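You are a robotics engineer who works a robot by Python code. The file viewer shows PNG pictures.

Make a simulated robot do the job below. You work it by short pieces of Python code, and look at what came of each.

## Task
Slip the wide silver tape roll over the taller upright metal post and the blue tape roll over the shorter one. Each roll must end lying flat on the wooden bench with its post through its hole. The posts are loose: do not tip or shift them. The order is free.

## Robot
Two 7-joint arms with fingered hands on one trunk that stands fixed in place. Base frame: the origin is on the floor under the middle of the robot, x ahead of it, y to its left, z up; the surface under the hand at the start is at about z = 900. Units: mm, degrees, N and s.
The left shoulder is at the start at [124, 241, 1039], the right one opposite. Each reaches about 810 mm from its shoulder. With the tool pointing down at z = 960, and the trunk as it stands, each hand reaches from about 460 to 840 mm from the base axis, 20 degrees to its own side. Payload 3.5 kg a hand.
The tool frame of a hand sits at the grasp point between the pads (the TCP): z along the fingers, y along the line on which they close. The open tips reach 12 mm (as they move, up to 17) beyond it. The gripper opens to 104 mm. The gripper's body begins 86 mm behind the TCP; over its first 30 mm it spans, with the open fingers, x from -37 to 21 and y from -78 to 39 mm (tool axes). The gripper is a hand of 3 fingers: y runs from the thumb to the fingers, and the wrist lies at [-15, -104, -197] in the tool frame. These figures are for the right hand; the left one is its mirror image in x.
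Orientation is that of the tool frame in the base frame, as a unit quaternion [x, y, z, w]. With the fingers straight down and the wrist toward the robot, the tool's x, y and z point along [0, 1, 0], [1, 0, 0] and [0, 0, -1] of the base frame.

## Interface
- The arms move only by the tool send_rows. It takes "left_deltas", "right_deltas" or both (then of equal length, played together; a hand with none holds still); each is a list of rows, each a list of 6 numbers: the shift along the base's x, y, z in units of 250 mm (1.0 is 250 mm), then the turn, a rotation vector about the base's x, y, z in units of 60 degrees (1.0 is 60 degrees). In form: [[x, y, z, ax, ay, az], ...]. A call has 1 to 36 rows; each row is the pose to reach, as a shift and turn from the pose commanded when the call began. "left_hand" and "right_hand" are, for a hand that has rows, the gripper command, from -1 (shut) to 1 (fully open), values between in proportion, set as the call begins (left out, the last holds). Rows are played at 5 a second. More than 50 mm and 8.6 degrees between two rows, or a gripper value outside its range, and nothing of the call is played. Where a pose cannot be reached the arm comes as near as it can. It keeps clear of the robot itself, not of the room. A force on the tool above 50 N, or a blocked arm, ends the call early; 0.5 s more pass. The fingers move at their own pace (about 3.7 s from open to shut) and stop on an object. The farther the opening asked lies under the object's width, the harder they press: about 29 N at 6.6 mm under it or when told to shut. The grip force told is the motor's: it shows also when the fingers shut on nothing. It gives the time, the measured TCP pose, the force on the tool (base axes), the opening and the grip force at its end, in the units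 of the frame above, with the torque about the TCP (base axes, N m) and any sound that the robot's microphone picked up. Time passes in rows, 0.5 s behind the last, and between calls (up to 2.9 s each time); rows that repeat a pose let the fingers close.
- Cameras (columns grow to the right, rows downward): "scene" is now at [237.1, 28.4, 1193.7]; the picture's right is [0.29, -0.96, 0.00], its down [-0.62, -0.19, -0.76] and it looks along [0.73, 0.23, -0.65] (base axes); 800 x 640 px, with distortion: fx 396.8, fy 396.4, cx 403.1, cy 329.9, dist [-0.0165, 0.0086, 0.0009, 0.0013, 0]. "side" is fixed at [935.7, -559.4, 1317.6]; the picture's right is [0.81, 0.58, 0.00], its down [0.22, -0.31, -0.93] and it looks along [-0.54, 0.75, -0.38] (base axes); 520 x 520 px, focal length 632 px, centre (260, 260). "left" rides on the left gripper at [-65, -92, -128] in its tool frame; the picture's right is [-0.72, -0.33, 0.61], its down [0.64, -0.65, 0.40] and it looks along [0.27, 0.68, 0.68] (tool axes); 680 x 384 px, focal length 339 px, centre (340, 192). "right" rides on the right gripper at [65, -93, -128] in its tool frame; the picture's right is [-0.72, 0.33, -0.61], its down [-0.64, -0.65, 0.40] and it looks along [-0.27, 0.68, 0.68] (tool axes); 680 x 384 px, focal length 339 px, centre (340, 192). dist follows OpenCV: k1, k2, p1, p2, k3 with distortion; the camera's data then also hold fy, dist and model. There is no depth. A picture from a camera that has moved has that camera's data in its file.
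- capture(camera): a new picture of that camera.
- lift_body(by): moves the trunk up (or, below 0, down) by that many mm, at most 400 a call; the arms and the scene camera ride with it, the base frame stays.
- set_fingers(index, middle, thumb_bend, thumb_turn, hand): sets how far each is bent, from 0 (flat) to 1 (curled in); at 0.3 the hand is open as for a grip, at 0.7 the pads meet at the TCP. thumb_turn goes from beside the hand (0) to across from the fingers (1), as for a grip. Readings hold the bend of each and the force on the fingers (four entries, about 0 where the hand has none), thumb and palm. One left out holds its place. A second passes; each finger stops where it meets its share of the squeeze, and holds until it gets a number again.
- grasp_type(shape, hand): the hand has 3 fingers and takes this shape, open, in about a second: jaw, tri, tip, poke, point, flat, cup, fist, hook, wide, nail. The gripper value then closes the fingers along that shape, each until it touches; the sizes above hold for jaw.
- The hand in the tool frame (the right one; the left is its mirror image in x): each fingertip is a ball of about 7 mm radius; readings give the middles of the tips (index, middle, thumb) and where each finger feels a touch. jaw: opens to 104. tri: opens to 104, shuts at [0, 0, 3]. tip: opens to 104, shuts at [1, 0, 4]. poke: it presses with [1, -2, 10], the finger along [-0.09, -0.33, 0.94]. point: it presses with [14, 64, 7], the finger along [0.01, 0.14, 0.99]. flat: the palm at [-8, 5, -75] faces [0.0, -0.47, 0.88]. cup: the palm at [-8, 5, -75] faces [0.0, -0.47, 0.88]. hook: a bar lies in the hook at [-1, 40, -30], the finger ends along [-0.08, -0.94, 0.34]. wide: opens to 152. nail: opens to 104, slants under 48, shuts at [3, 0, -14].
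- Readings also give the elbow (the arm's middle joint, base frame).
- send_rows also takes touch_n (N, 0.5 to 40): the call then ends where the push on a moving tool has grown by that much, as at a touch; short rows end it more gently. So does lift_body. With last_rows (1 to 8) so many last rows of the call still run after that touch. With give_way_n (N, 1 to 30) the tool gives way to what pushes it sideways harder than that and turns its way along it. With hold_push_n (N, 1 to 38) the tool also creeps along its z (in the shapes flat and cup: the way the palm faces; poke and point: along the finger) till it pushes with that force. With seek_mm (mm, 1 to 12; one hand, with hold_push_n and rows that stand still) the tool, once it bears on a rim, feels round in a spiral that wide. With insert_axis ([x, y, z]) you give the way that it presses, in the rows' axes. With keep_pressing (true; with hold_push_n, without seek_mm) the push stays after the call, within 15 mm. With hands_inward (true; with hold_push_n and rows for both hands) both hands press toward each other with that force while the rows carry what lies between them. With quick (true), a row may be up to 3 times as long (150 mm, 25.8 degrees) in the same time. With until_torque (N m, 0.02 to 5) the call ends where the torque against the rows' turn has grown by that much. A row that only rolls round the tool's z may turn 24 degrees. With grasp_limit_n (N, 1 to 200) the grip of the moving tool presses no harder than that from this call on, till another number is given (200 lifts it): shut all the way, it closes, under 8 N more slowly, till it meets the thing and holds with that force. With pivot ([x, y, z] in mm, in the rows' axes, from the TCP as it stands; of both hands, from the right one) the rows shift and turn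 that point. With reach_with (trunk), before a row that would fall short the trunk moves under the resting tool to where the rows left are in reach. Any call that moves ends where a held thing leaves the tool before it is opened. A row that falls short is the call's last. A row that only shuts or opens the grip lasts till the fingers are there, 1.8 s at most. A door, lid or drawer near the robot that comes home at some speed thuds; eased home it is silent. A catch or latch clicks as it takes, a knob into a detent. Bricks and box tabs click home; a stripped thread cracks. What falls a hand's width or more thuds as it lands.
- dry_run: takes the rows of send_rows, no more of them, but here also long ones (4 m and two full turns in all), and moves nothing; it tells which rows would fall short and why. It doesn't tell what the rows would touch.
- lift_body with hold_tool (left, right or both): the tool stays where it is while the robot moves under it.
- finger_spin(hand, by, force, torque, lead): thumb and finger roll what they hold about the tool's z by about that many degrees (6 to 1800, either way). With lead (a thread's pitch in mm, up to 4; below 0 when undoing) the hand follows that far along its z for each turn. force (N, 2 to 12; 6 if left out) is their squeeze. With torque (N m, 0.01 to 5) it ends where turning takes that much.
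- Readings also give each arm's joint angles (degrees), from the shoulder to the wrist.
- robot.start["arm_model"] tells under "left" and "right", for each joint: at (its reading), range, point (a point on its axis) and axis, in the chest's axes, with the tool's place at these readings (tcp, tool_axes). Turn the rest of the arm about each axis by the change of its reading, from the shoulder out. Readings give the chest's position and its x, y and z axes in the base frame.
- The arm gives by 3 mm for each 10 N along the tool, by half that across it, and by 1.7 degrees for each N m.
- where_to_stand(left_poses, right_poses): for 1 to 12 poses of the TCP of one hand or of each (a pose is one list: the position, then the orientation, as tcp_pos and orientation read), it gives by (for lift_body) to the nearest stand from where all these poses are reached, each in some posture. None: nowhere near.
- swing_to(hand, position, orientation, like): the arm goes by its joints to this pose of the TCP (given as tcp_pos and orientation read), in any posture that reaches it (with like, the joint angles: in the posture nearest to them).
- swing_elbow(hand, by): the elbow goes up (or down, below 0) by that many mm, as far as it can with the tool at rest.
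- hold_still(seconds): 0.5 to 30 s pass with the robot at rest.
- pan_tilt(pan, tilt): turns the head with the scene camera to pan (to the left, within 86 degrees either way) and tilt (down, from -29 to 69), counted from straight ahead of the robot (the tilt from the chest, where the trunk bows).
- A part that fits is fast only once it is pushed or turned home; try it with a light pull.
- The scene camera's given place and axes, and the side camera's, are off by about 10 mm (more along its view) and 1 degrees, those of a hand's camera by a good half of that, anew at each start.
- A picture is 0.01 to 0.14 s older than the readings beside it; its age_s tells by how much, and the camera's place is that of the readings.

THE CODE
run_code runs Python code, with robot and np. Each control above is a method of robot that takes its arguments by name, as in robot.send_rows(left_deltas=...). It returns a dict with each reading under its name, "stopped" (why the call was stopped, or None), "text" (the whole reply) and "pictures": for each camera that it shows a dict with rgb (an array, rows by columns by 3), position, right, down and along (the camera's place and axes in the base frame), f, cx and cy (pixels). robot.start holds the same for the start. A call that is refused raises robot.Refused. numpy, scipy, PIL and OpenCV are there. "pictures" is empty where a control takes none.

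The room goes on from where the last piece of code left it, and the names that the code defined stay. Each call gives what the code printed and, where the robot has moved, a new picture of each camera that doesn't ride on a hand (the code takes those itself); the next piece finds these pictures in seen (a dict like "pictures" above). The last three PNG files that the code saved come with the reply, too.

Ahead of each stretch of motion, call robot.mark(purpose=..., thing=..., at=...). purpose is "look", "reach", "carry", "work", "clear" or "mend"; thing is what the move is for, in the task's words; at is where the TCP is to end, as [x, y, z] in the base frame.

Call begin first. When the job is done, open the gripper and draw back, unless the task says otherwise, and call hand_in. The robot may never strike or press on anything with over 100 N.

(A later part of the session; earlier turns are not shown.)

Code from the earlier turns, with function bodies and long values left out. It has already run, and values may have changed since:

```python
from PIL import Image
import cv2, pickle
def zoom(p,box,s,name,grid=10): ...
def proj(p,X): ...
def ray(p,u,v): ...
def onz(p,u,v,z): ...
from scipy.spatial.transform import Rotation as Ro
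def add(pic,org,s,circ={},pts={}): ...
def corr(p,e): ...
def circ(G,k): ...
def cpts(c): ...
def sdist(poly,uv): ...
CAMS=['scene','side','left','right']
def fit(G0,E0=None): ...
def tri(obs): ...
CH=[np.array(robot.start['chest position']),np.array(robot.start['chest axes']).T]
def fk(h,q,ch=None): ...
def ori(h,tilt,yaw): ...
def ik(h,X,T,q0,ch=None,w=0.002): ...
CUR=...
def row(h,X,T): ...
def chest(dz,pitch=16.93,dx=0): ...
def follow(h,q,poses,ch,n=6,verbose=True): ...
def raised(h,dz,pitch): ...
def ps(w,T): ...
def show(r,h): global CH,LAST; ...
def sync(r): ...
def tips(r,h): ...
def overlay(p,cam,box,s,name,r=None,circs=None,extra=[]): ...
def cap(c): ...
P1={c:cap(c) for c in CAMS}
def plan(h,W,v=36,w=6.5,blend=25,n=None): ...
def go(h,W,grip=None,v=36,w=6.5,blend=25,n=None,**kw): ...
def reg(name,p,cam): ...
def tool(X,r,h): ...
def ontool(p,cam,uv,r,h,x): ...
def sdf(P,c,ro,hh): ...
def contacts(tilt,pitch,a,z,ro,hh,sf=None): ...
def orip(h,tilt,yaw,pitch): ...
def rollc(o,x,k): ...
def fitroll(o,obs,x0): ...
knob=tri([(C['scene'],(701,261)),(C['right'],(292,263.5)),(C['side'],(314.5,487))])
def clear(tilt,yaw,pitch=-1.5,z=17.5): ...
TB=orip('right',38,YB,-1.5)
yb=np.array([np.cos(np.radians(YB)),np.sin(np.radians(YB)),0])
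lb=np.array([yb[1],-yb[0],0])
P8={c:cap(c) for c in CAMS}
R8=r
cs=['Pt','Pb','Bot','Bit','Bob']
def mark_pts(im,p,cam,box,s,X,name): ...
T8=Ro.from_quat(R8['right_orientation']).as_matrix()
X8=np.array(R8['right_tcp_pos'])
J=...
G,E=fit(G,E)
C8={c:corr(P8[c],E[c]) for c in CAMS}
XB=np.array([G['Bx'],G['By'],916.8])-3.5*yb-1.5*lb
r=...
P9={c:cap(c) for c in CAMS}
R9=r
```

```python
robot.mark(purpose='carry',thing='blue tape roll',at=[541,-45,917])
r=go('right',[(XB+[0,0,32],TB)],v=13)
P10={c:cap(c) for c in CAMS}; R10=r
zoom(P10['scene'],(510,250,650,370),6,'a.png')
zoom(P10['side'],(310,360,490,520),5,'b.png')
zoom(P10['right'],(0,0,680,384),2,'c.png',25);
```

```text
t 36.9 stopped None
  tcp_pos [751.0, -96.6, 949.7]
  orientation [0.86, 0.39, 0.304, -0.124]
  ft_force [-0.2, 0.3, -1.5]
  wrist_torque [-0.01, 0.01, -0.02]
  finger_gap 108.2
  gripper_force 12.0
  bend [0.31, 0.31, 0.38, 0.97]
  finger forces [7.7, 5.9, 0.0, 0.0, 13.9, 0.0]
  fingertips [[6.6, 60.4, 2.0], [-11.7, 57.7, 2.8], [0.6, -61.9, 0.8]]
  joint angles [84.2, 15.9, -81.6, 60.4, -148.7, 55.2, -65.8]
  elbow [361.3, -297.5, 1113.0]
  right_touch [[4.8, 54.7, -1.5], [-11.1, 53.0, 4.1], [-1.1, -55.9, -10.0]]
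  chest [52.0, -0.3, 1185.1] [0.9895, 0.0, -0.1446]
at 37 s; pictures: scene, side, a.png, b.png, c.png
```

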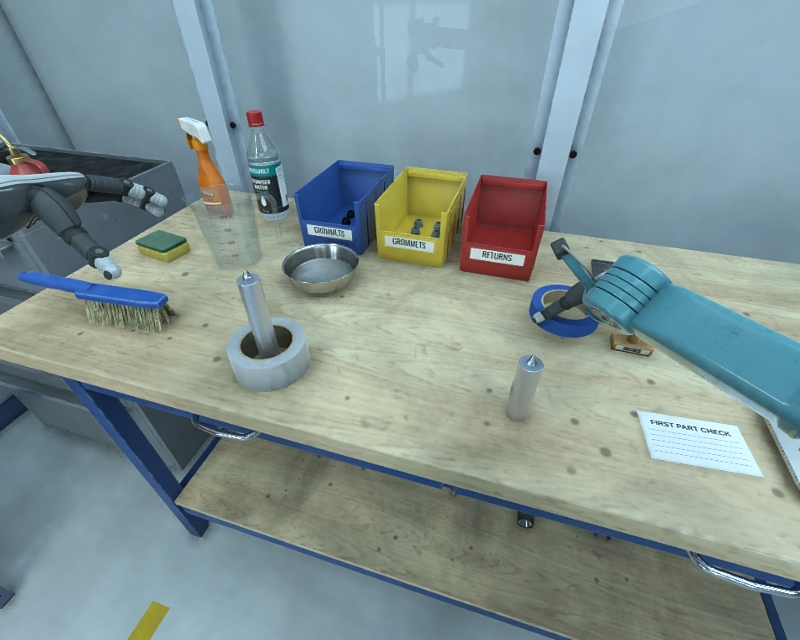

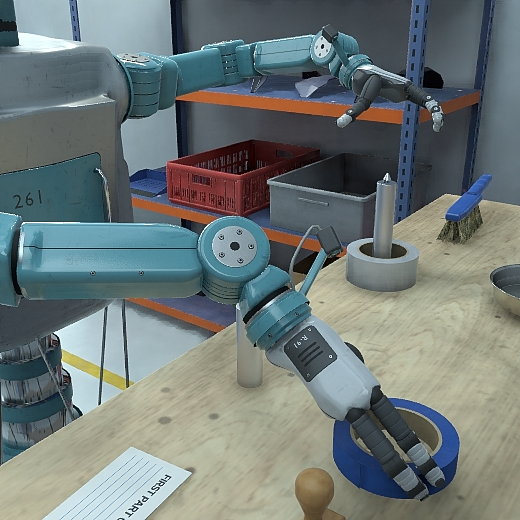

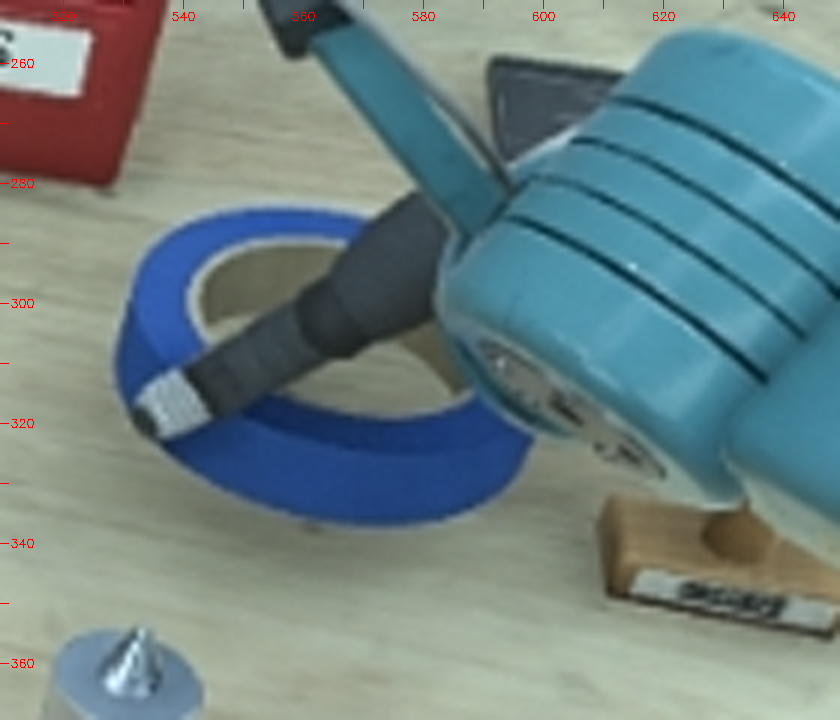

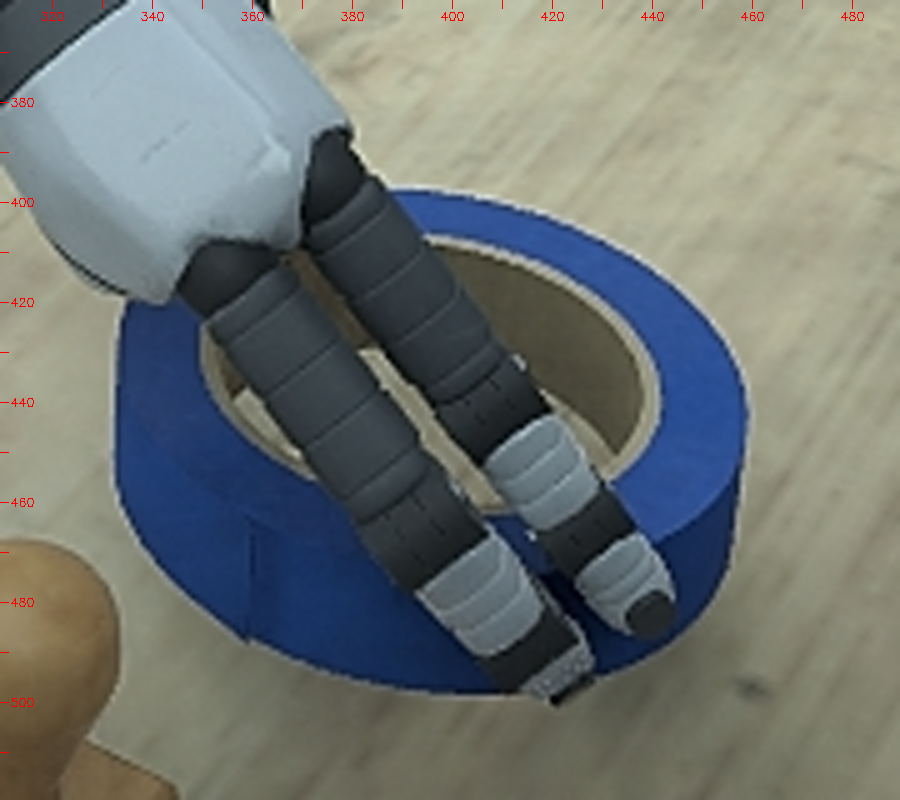

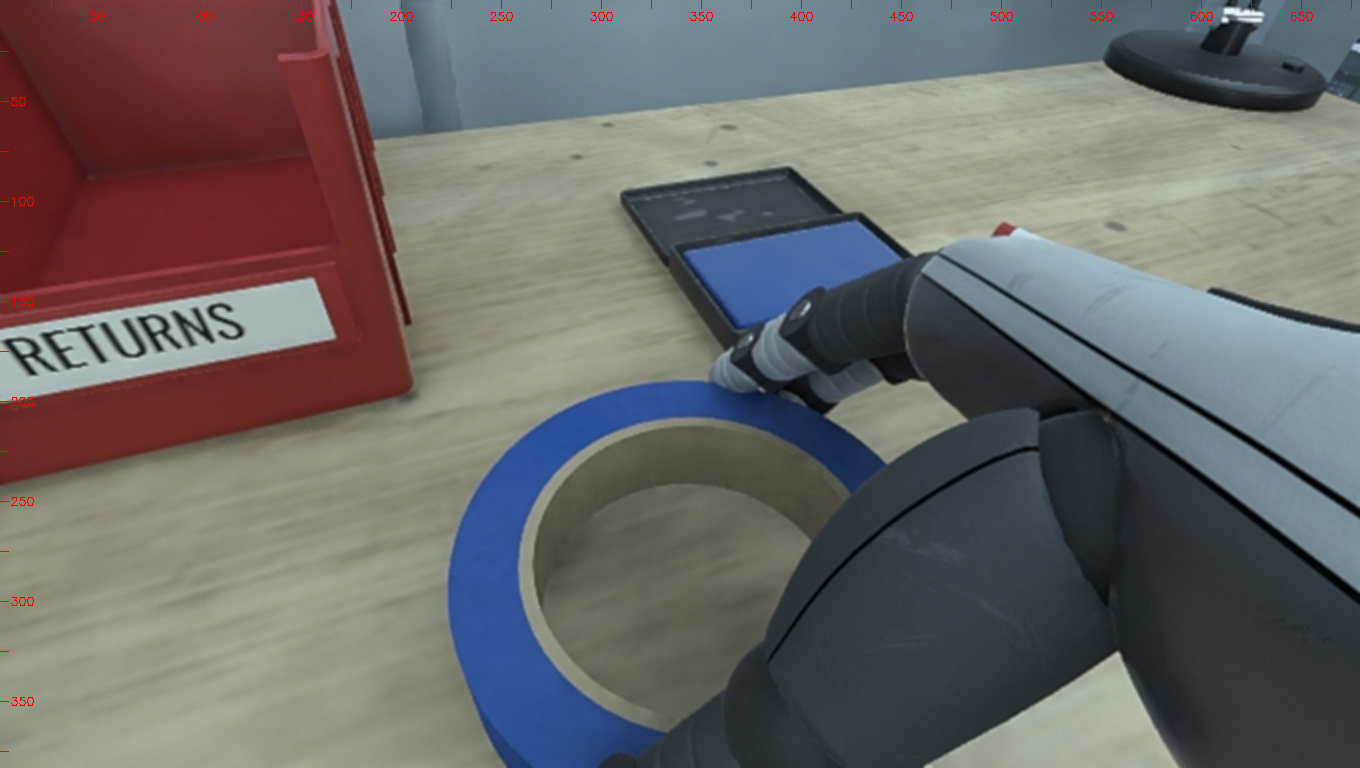

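```python
x=fitroll('B',[(P10['scene'],'scene',(510,250),6,{'ot':[(280,207),(132,290),(400,454),(180,227)],'it':[(198,297),(290,246),(390,410)],'ob':[(115,355),(380,526),(240,495),(500,487)]}),
(P10['side'],'side',(310,360),5,{'ot':[(410,188),(600,240),(748,410),(690,520),(118,350)],'it':[(440,245),(560,290),(645,400),(615,458),(212,350)],'ob':[(440,694),(300,663),(160,565),(700,615)]}),
(P10['right'],'right',(0,0),2,{'ot':[(680,380),(448,590),(520,440),(860,442),(500,708)],'it':[(690,426),(533,570),(590,460),(810,462),(590,675)],'ib':[(690,484),(590,520),(780,513)]})],XB)
offB=x[:3]-CUR['right'][0]; print(offB,offB@yb,offB@lb)
assert np.abs(x[3:]).max()<4 and np.hypot(*offB[:2])<10
Z=Ro.from_euler('z',27,degrees=True).as_matrix(); TB2=Z@TB; offB2=Z@offB; lb2=Z@lb
XP=np.array([G['Px'],G['Py'],G['z0']])-offB2+4.5*lb2; print(XP)
top=XP[2]+115
W=[([XB[0]-10,XB[1]+4,top+15],TB),([XP[0]+45,XP[1]-10,top+32],TB2),([XP[0],XP[1],top+13],TB2)]
robot.mark(purpose='carry',thing='blue tape roll',at=XP.round().tolist())
r=go('right',W,v=28,blend=20)
P11={c:cap(c) for c in CAMS}; R11=r
b=CUR['right'][0]+offB2
ex=[(b[0],b[1],b[2],G['Bro']),(b[0],b[1],b[2]+G['Bh'],G['Bro']),(b[0],b[1],b[2]+G['Bh'],G['Bri'])]
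overlay(P11['scene'],'scene',(460,220,700,440),4,'a.png',r,['Pt','Pb'],ex)
overlay(P11['side'],'side',(130,130,350,400),4,'b.png',r,['Pt','Pb'],ex)
overlay(P11['right'],'right',(0,0,680,384),2,'c.png',r,['Pt','Pb'],ex);
follow('right',r['right_joint angles'],[(XP+[0,0,z],TB2) for z in [60,0]],CH);
```

```text
roll bottom centre, tilt [ 751.7 -101.4  928.7    0.1   -0.4] rms 1.23
[  0.56401981  -4.3769906  -20.09708934] 3.3479267729981568 2.875334997730028
[538.57293996 -43.90963749 919.54943319]
t 38.4 stopped stopped in row 6 (right hand): the held thing left the tool; the commanded pose is now the measured one
  tcp_pos [739.9, -92.9, 1030.7]
  orientation [0.86, 0.39, 0.305, -0.122]
  ft_force [-0.6, -0.4, 0.6]
  wrist_torque [0.0, -0.03, -0.04]
  finger_gap 87.3
  gripper_force 0.0
  bend [0.39, 0.41, 0.33, 0.98]
  finger forces [0.1, 0.0, 0.0, 0.1, 0.0, 0.0]
  fingertips [[6.0, 45.8, 4.8], [-10.4, 45.2, 3.9], [-0.5, -53.0, 3.8]]
  joint angles [91.3, 18.6, -79.2, 68.3, -142.9, 64.5, -68.5]
  elbow [362.4, -309.9, 1151.6]
  chest [51.8, -0.3, 1185.2] [0.9895, 0.0, -0.1444]
    [538.57293996 -43.90963749 979.54943319] err 0.0 q [82, 40, -83, 118, -148, 65, -65] elb [313.0, -411.0, 1115.0] wr [400.0, -145.0, 1123.0]
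    [538.57293996 -43.90963749 919.54943319] err 0.0 q [75, 39, -86, 115, -157, 59, -62] elb [305.0, -407.0, 1084.0] wr [400.0, -145.0, 1063.0]
at 41 s; pictures: scene, side, a.png, b.png, c.png
```

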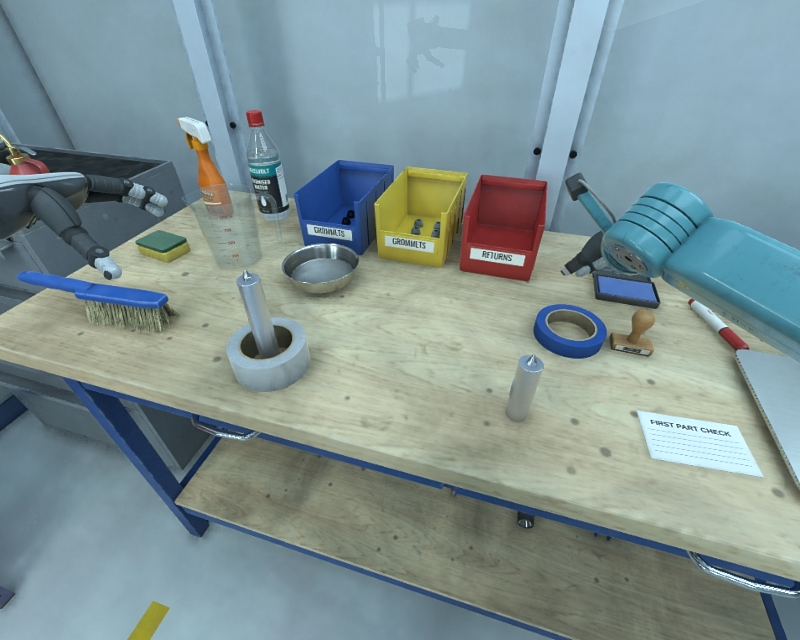

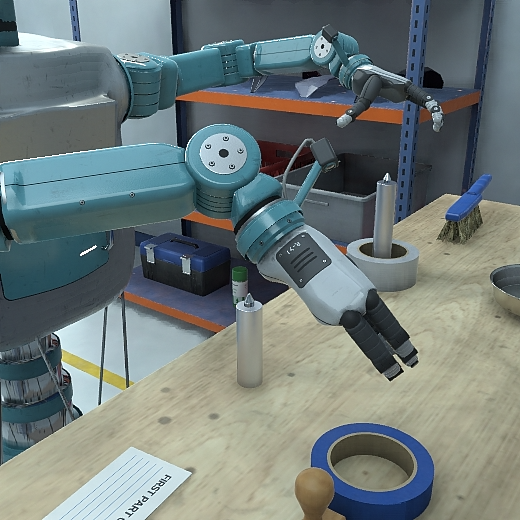

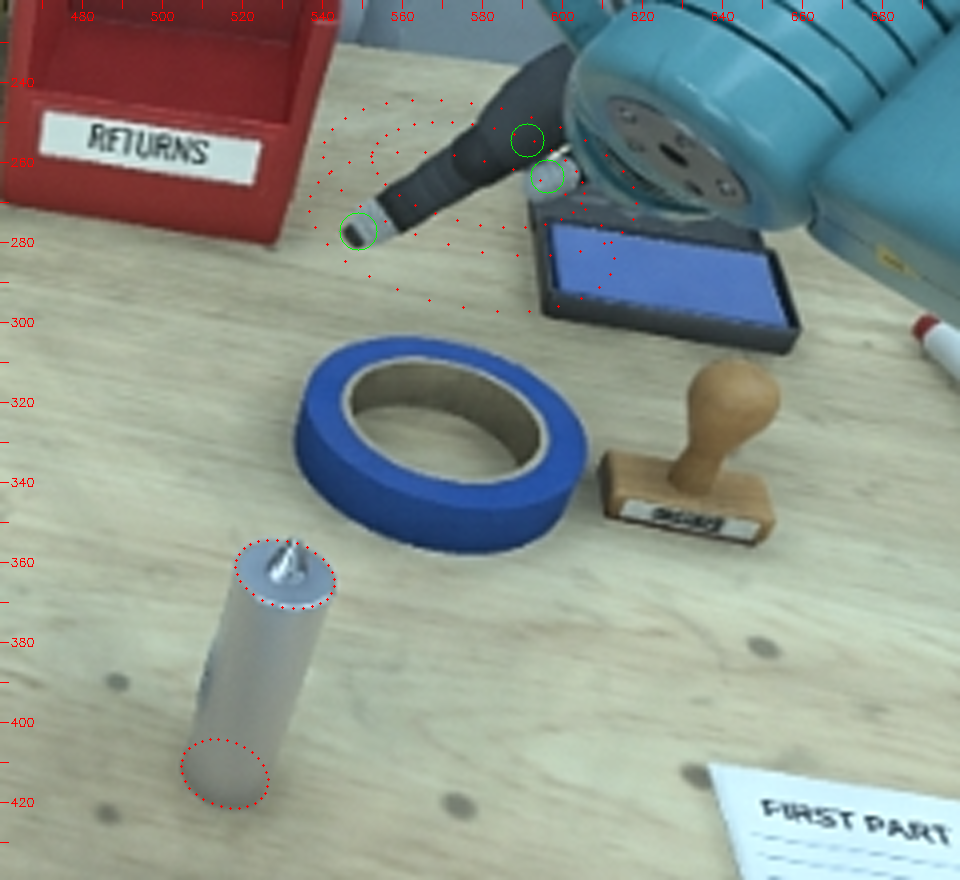

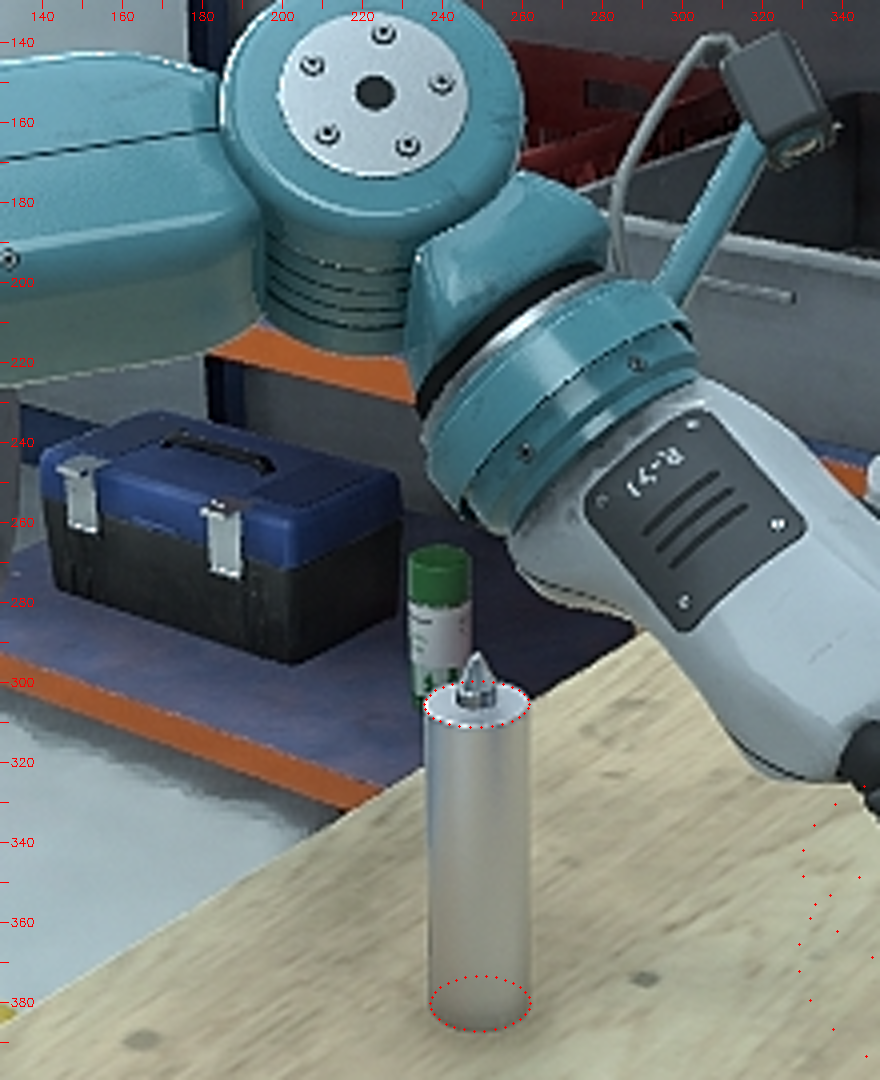

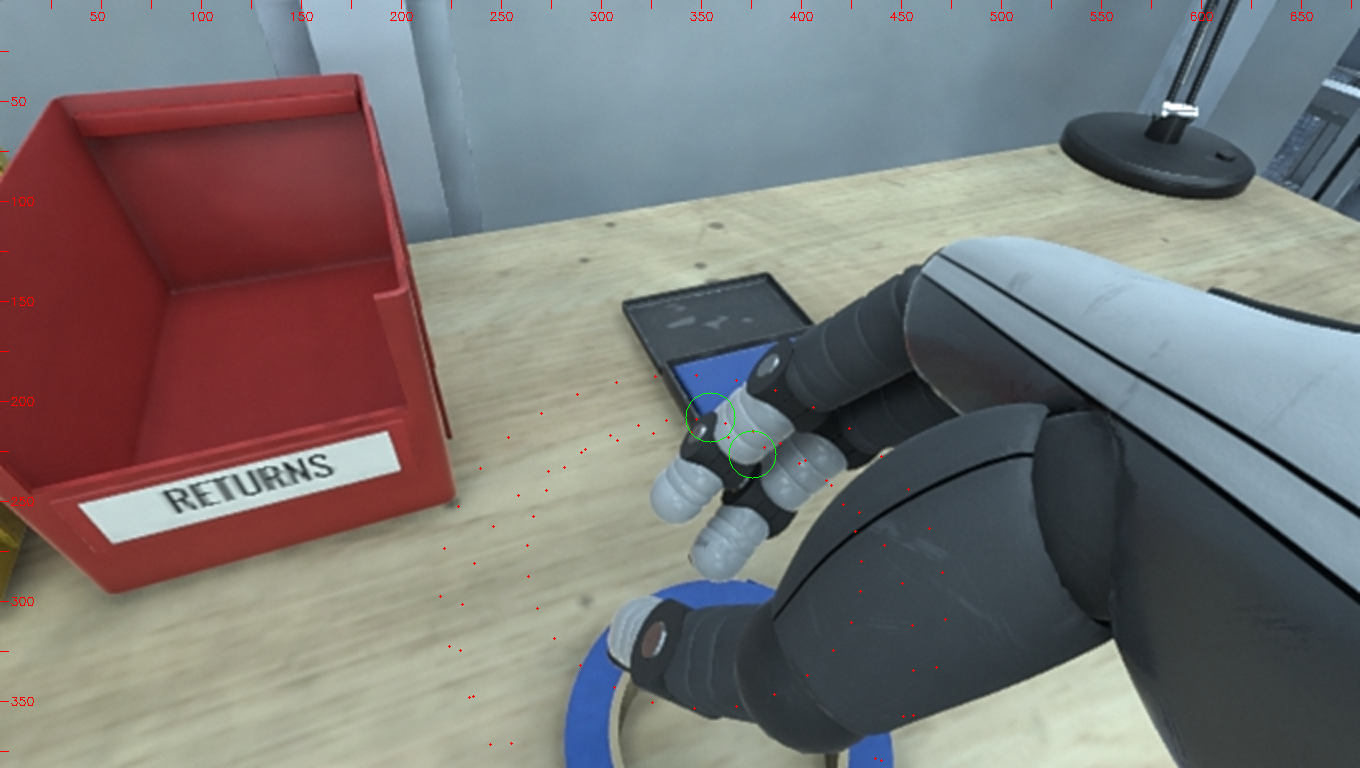

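```python
print([l for l in R11['text'].split('\n') if not l.startswith(('left_','right_'))])
rr=robot.capture(camera='side'); print(rr['text'][:300])
P12={c:cap(c) for c in CAMS}
# outline of the hand's lower edge, from the side picture with the hand at R10
c=corr(P10['side'],E['side']); T=Ro.from_quat(R10['right_orientation']).as_matrix(); o=tool(c['position'],R10,'right'); n=np.array([0,-.47,.88])
for uv in [(170,303),(110,292),(55,250),(20,180),(352,130)]:
    d=T.T@ray(c,*(np.array(uv)/5+(310,360))); print(uv,[(o+d*((np.array([-8,5,-75])-k*n-o)@n)/(d@n)).round() for k in (4,14)])
zoom(P12['scene'],(520,290,670,370),7,'a.png')
zoom(P12['side'],(280,410,450,520),6,'b.png')
a=P1['scene']['rgb'][290:370,560:680].astype(int); b=P12['scene']['rgb'][290:370,560:680].astype(int)
a2=P1['side']['rgb'][440:520,270:390].astype(int); b2=P12['side']['rgb'][440:520,270:390].astype(int)
Image.fromarray(cv2.resize(np.hstack([(a+b)/2,(a2+b2)/2]).astype(np.uint8),None,fx=5,fy=5,interpolation=cv2.INTER_CUBIC)).save('c.png')
```

```text
['time: 38.4', "right joints allow a turn about the tool's z of: [40.0, -110.0]", 'trunk travel left (down, up): [-279.0, 475.0]', 'chest position: [51.8, -0.3, 1185.2]', 'chest axes: [[0.9895, 0.0, -0.1444], [0.0, 1.0, 0.0], [0.1444, 0.0, 0.9895]]', 'head pan, tilt: [17.2, 40.2]', 'stopped in row 6 (right hand): the held thing left the tool; the commanded pose is now the measured one']
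taken
(170, 303) [array([-23.,  25., -69.]), array([-22.,  33., -76.])]
(110, 292) [array([-31.,  17., -73.]), array([-29.,  26., -80.])]
(55, 250) [array([-34.,   7., -79.]), array([-33.,  15., -85.])]
(20, 180) [array([-32.,  -6., -85.]), array([-31.,   3., -92.])]
(352, 130) [array([ 19.,  22., -71.]), array([ 19.,  30., -77.])]
at 41 s; pictures: a.png, b.png, c.png
```

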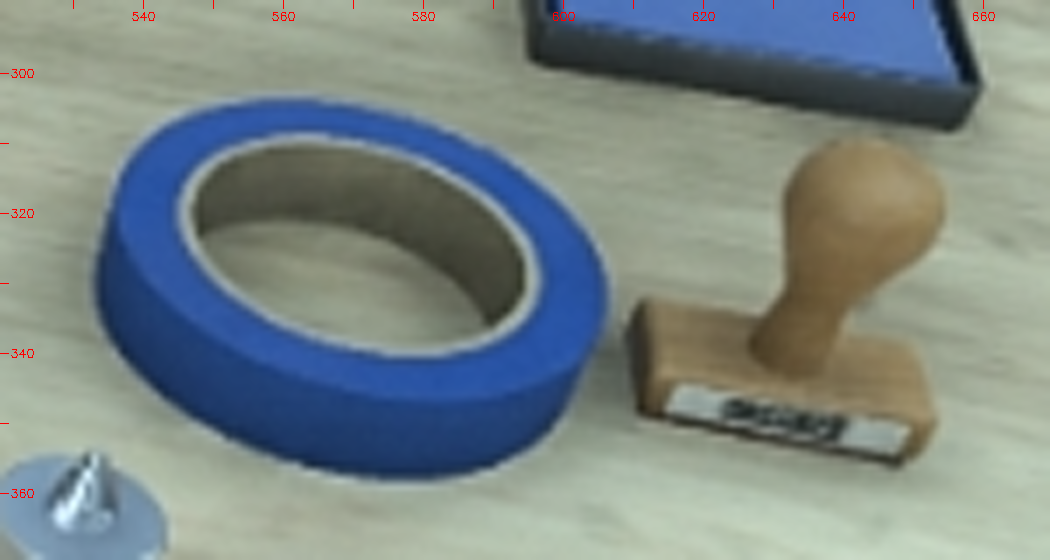

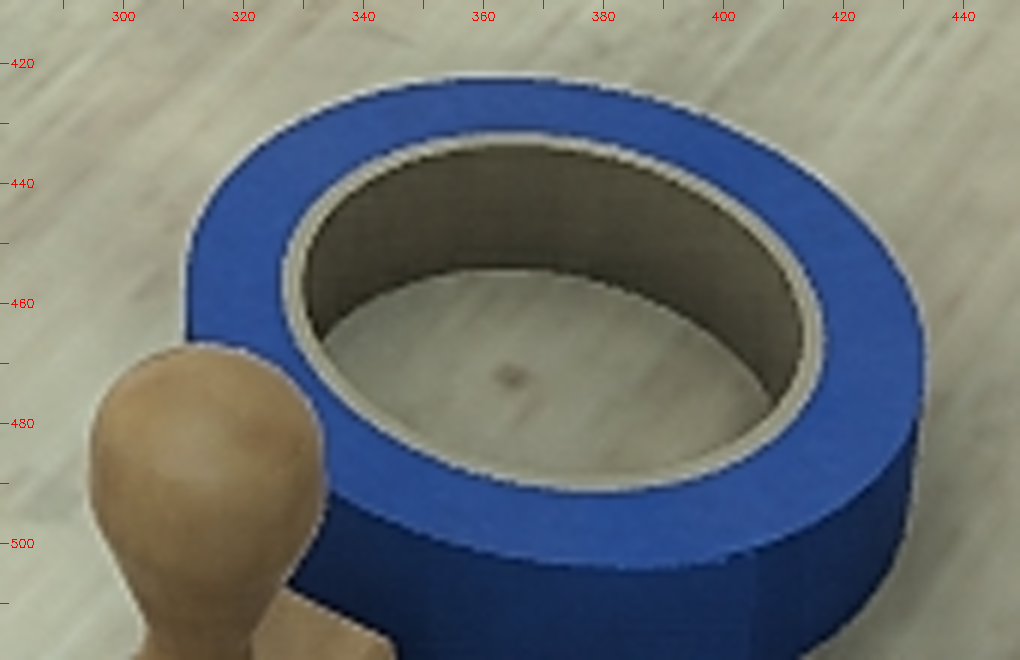

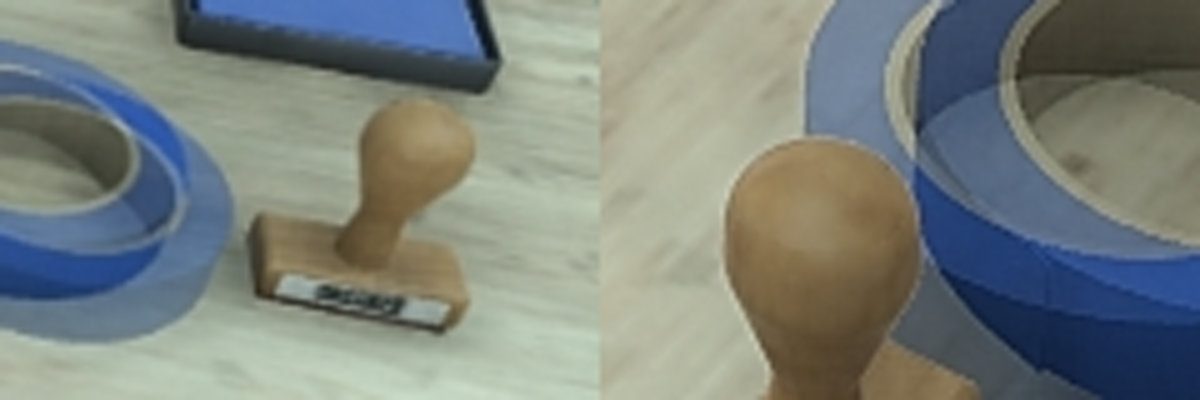

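```python
xb=fitroll('B',[(P12['scene'],'scene',(520,290),7,{'ot':[(290,96),(112,205),(609,295),(420,401),(170,125),(250,365),(560,205)],'it':[(192,215),(310,141),(528,280),(410,347)],'ob':[(96,280),(410,479),(220,435),(540,435)],'ib':[(295,221),(430,262)]}),
(P12['side'],'side',(280,410),6,{'ot':[(505,76),(187,270),(926,350),(640,569),(290,127),(800,165),(400,527)],'it':[(303,280),(520,143),(805,335),(595,479)],'ib':[(510,269),(700,326)]})],XB)
ZT=899.3
def clear(tilt,yaw,pitch=0,z=16,adv=0):
    T=orip('right',tilt,yaw,pitch); yv=np.array([np.cos(np.radians(yaw)),np.sin(np.radians(yaw)),0]); lv=np.array([yv[1],-yv[0],0]); X=np.array([xb[0],xb[1],ZT+z])-2*yv-adv*lv
    out=[]
    for ch,rad in [([(-11,76,-6),(-12,75,-21),(-13,67,-46),(-13,31,-79)],9),([(-18,27,-76),(-26,12,-84),(-24,-2,-90),(-22,-30,-108),(-28,-55,-120)],9),([(-22,-62,-108),(-10,-50,-100)],15)]:
        J=np.array(ch)@T.T+X; P=np.vstack([np.linspace(J[i],J[i+1],20) for i in range(len(J)-1)])
        out.append(round(np.linalg.norm(P-knob,axis=1).min()-17-rad))
    tp=np.array([(6.6,60.4,2),(-11.7,57.7,3.3),(0,-61.5,.5)])@T.T+[0,0,z]
    pal=np.array([(18,12,-68),(21,0,-80),(19,22,-66),(24,-25,-78),(20,-12,-84)])@T.T
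    best=max((min(np.linalg.norm((pal+d*lv)[:,:2],axis=1).min()-15,23-d-adv),d) for d in np.arange(0,15,.5))
    print(tilt,yaw,'knob',out,'tip heights',tp[:,2].round(1),'tip lean',(tp@lv).round(1),'post clr,d',np.round(best,1))
for t in [28,32,36]:
    for y in [-15,-22,-29,-36]: clear(t,y,adv=1)
```

```text
roll bottom centre, tilt [ 736.2 -113.8  899.     0.1   -0.1] rms 0.35
28 -15 knob [27, 15, 62] tip heights [17.3  7.6 15.6] tip lean [-6.8  8.8 -0.2] post clr,d [12.8  9. ]
28 -22 knob [23, 17, 70] tip heights [17.3  7.6 15.6] tip lean [-6.8  8.8 -0.2] post clr,d [12.8  9. ]
28 -29 knob [20, 19, 78] tip heights [17.3  7.6 15.6] tip lean [-6.8  8.8 -0.2] post clr,d [12.8  9. ]
28 -36 knob [17, 20, 85] tip heights [17.3  7.6 15.6] tip lean [-6.8  8.8 -0.2] post clr,d [12.8  9. ]
32 -15 knob [22, 9, 58] tip heights [17.8  7.  15.6] tip lean [-6.7  8.2 -0.3] post clr,d [15.  7.]
32 -22 knob [18, 12, 66] tip heights [17.8  7.  15.6] tip lean [-6.7  8.2 -0.3] post clr,d [15.  7.]
32 -29 knob [16, 14, 75] tip heights [17.8  7.  15.6] tip lean [-6.7  8.2 -0.3] post clr,d [15.  7.]
32 -36 knob [13, 16, 83] tip heights [17.8  7.  15.6] tip lean [-6.7  8.2 -0.3] post clr,d [15.  7.]
36 -15 knob [16, 5, 54] tip heights [18.3  6.5 15.6] tip lean [-6.5  7.5 -0.3] post clr,d [17.2  4.5]
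36 -22 knob [13, 8, 63] tip heights [18.3  6.5 15.6] tip lean [-6.5  7.5 -0.3] post clr,d [17.2  4.5]
36 -29 knob [11, 10, 72] tip heights [18.3  6.5 15.6] tip lean [-6.5  7.5 -0.3] post clr,d [17.2  4.5]
36 -36 knob [9, 13, 81] tip heights [18.3  6.5 15.6] tip lean [-6.5  7.5 -0.3] post clr,d [17.2  4.5]
at 41 s; pictures: none, as the robot has not moved
```

```python
G['Bx'],G['By']=xb[:2]
YB=-29; TB=orip('right',31,YB,-1.5); yb=np.array([np.cos(np.radians(YB)),np.sin(np.radians(YB)),0]); lb=np.array([yb[1],-yb[0],0])
XB=np.array([G['Bx'],G['By'],915.0])-2.5*yb-0.5*lb; print(XB)
robot.mark(purpose='mend',thing='blue tape roll',at=XB.round().tolist())
r=go('right',[(XB+[0,0,36],TB)],grip=0.72,n=12)
P13={c:cap(c) for c in CAMS}; R13=r
print(fk('right',r['right_joint angles'])[0], 'last grasp fk',fk('right',R9['right_joint angles'])[0])
overlay(P13['scene'],'scene',(490,250,690,420),5,'a.png',r,cs)
overlay(P13['side'],'side',(240,320,480,520),4,'b.png',r,cs)
overlay(P13['right'],'right',(0,0,680,384),2,'c.png',r,cs);
```

```text
[ 734.23036352 -112.17525082  915.        ]
t 44.0 stopped None
  tcp_pos [734.4, -112.8, 949.3]
  orientation [0.829, 0.49, 0.236, -0.127]
  ft_force [-0.3, -0.2, 0.0]
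  wrist_torque [-0.02, 0.03, 0.0]
  finger_gap 129.7
  gripper_force 0.0
  bend [0.22, 0.23, 0.0, 1.0]
  finger forces [0.0, 0.0, 0.0, 0.0, 0.1, 0.0]
  fingertips [[5.7, 71.9, -5.7], [-10.5, 72.2, -3.4], [-0.5, -73.1, -5.8]]
  joint angles [86.3, 21.4, -82.4, 63.5, -135.9, 51.8, -86.1]
  elbow [358.2, -322.8, 1126.1]
  chest [52.0, -0.3, 1185.1] [0.9895, 0.0, -0.1446]
[ 734.12525215 -113.13125674  950.17693759] last grasp fk [751.42834069 -95.37741269 917.96926619]
at 44 s; pictures: scene, side, a.png, b.png, c.png
```

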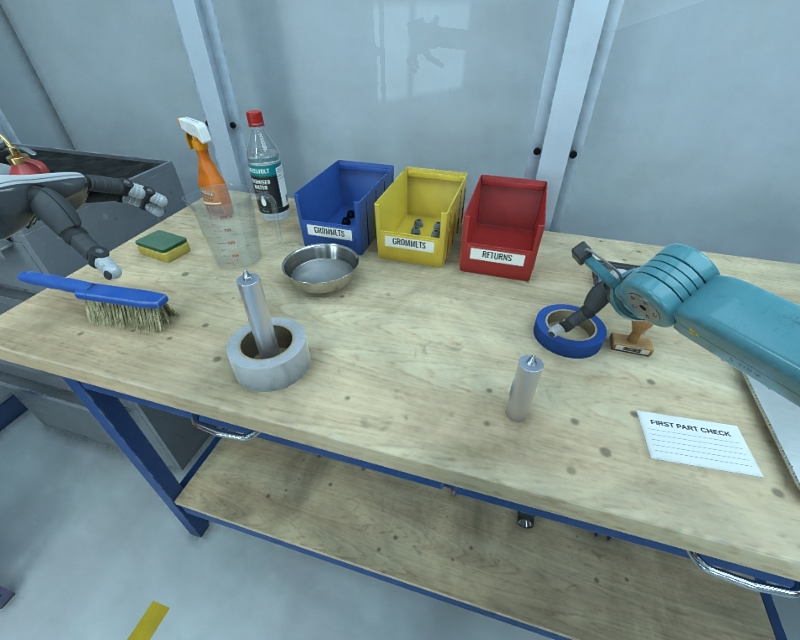

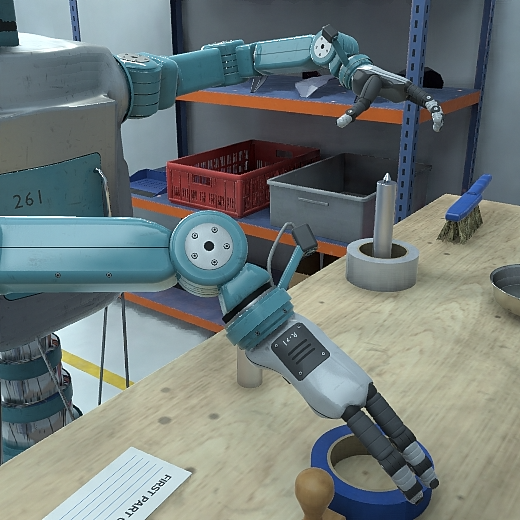

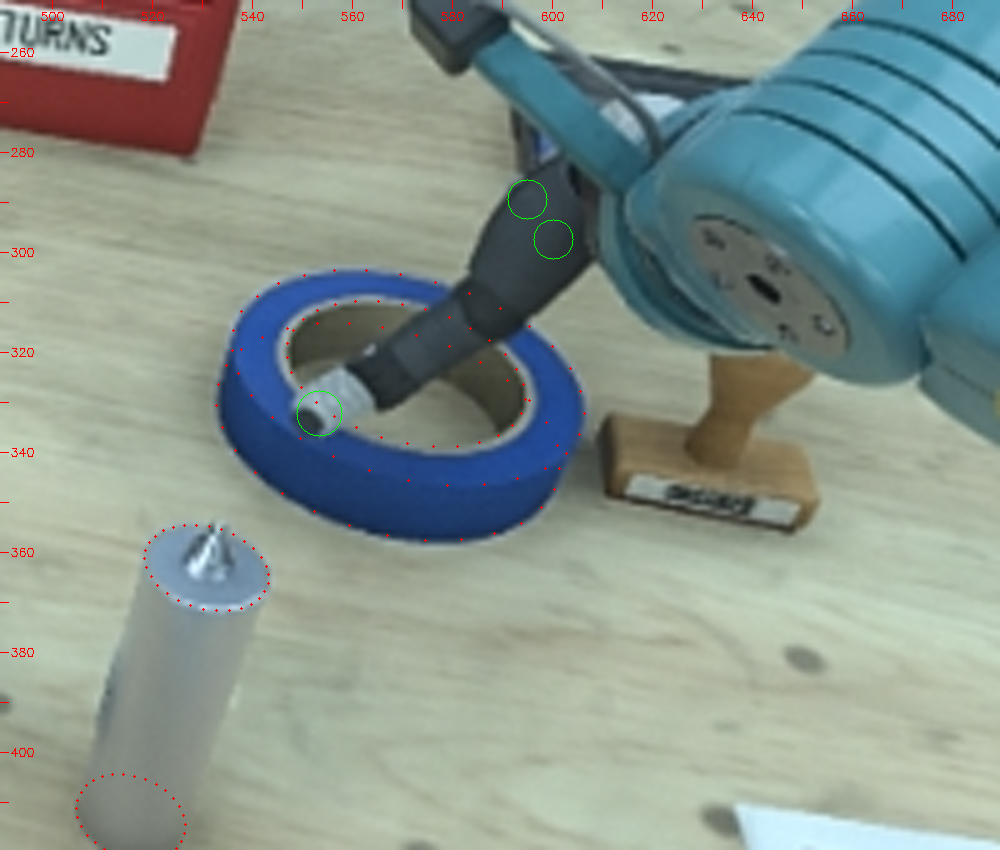

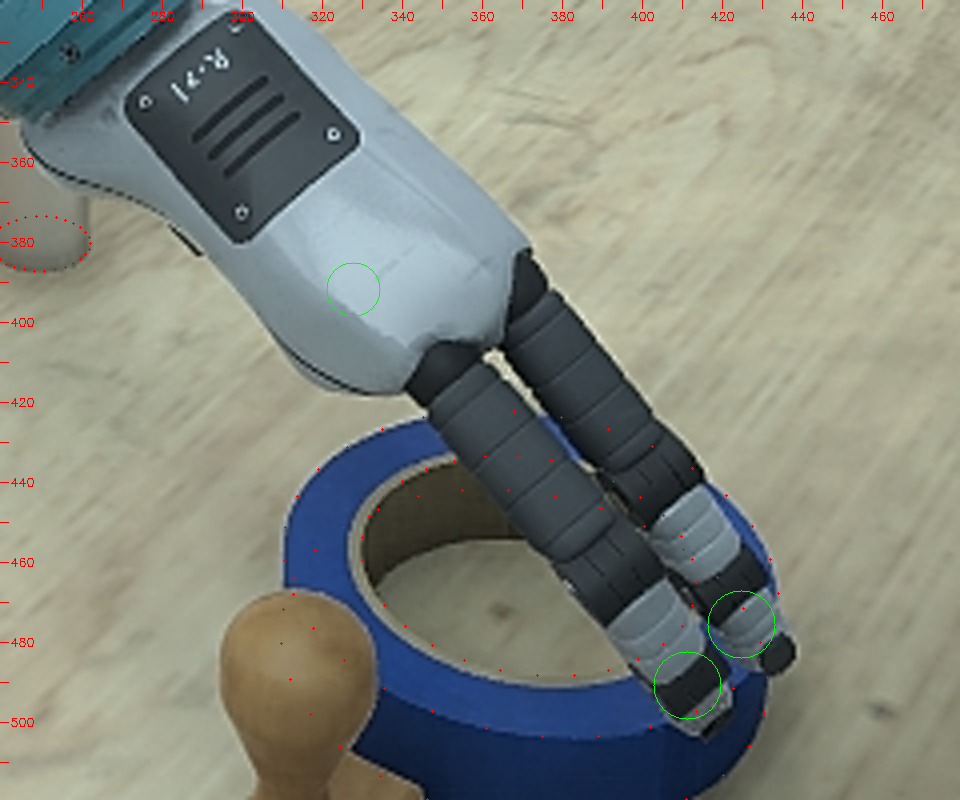

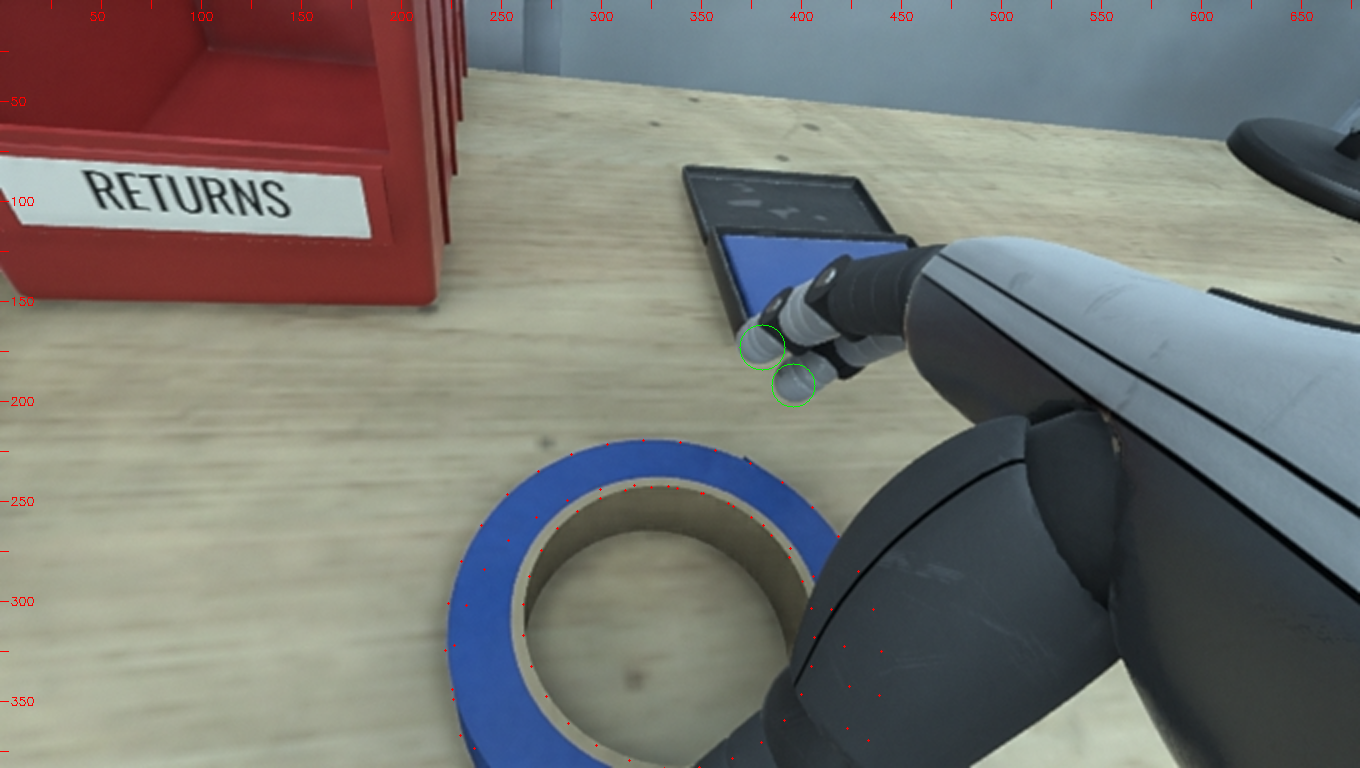

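```python
XB=XB+[0,0.6,0]
robot.mark(purpose='mend',thing='blue tape roll',at=XB.round().tolist())
r=go('right',[(XB,TB)],v=9)
print(fk('right',r['right_joint angles'])[0])
if not r['stopped'] and max(r['right_finger forces'])<1:
    r=robot.send_rows(right_deltas=[[0]*6]*2,right_hand=-1,grasp_limit_n=14); show(r,'right')
P14={c:cap(c) for c in CAMS}; R14=r
def touches(r,h):
    T=Ro.from_quat(r[h+'_orientation']).as_matrix(); X=fk(h,r[h+'_joint angles'])[0]
    print('tips',(np.array(r[h+'_fingertips'])@T.T+X).round(1).tolist(),'\ntouch',(np.array(r[h+'_touch'])@T.T+X).round(1).tolist())
touches(r,'right'); print('before:'); touches(R9,'right')
overlay(P14['scene'],'scene',(490,260,690,430),5,'a.png',r,cs)
overlay(P14['side'],'side',(240,340,480,520),4,'b.png',r,cs)
overlay(P14['right'],'right',(0,0,680,384),2,'c.png',r,cs);
```

```text
t 45.7 stopped None
  tcp_pos [733.6, -111.0, 915.4]
  orientation [0.829, 0.49, 0.236, -0.127]
  ft_force [0.7, -1.1, 0.0]
  wrist_torque [0.01, -0.04, 0.01]
  finger_gap 129.7
  gripper_force 0.0
  bend [0.22, 0.23, 0.0, 1.0]
  finger forces [0.0, 0.0, 0.0, 0.1, 0.0, 0.0]
  fingertips [[5.7, 71.9, -5.7], [-10.5, 72.2, -3.4], [-0.5, -73.1, -5.8]]
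  joint angles [83.2, 19.9, -83.5, 60.4, -138.6, 48.0, -84.6]
  elbow [356.3, -317.9, 1108.8]
  chest [51.9, -0.3, 1185.1] [0.9895, 0.0, -0.1446]
[ 734.5935673  -111.15900874  915.18278544]
t 47.7 stopped None
  tcp_pos [733.8, -110.7, 915.2]
  orientation [0.829, 0.491, 0.237, -0.125]
  ft_force [0.1, 0.7, 3.1]
  wrist_torque [-0.06, -0.07, -0.03]
  finger_gap 107.7
  gripper_force 14.0
  bend [0.29, 0.29, 0.37, 0.97]
  finger forces [9.7, 6.8, 0.1, 0.0, 16.4, 0.0]
  fingertips [[6.1, 61.0, 2.0], [-11.0, 59.7, 4.0], [0.4, -61.1, 1.1]]
  joint angles [83.2, 19.9, -83.5, 60.6, -138.7, 48.1, -84.5]
  elbow [356.3, -317.9, 1108.8]
  right_touch [[5.2, 55.5, -5.8], [-10.9, 56.4, 4.2], [1.9, -54.6, -7.7]]
  chest [51.6, -0.2, 1185.2] [0.9895, 0.0, -0.1443]
tips [[790.1, -134.3, 918.7], [782.6, -145.7, 908.2], [680.9, -79.6, 913.5]] 
touch [[782.8, -135.7, 924.8], [779.8, -143.9, 908.0], [684.8, -85.5, 921.9]]
before:
tips [[800.4, -130.7, 922.4], [789.4, -139.4, 910.4], [705.4, -54.1, 916.6]] 
touch [[793.2, -130.6, 925.4], [787.9, -135.3, 911.0], [704.4, -62.7, 925.2]]
at 48 s; pictures: scene, side, a.png, b.png, c.png
```

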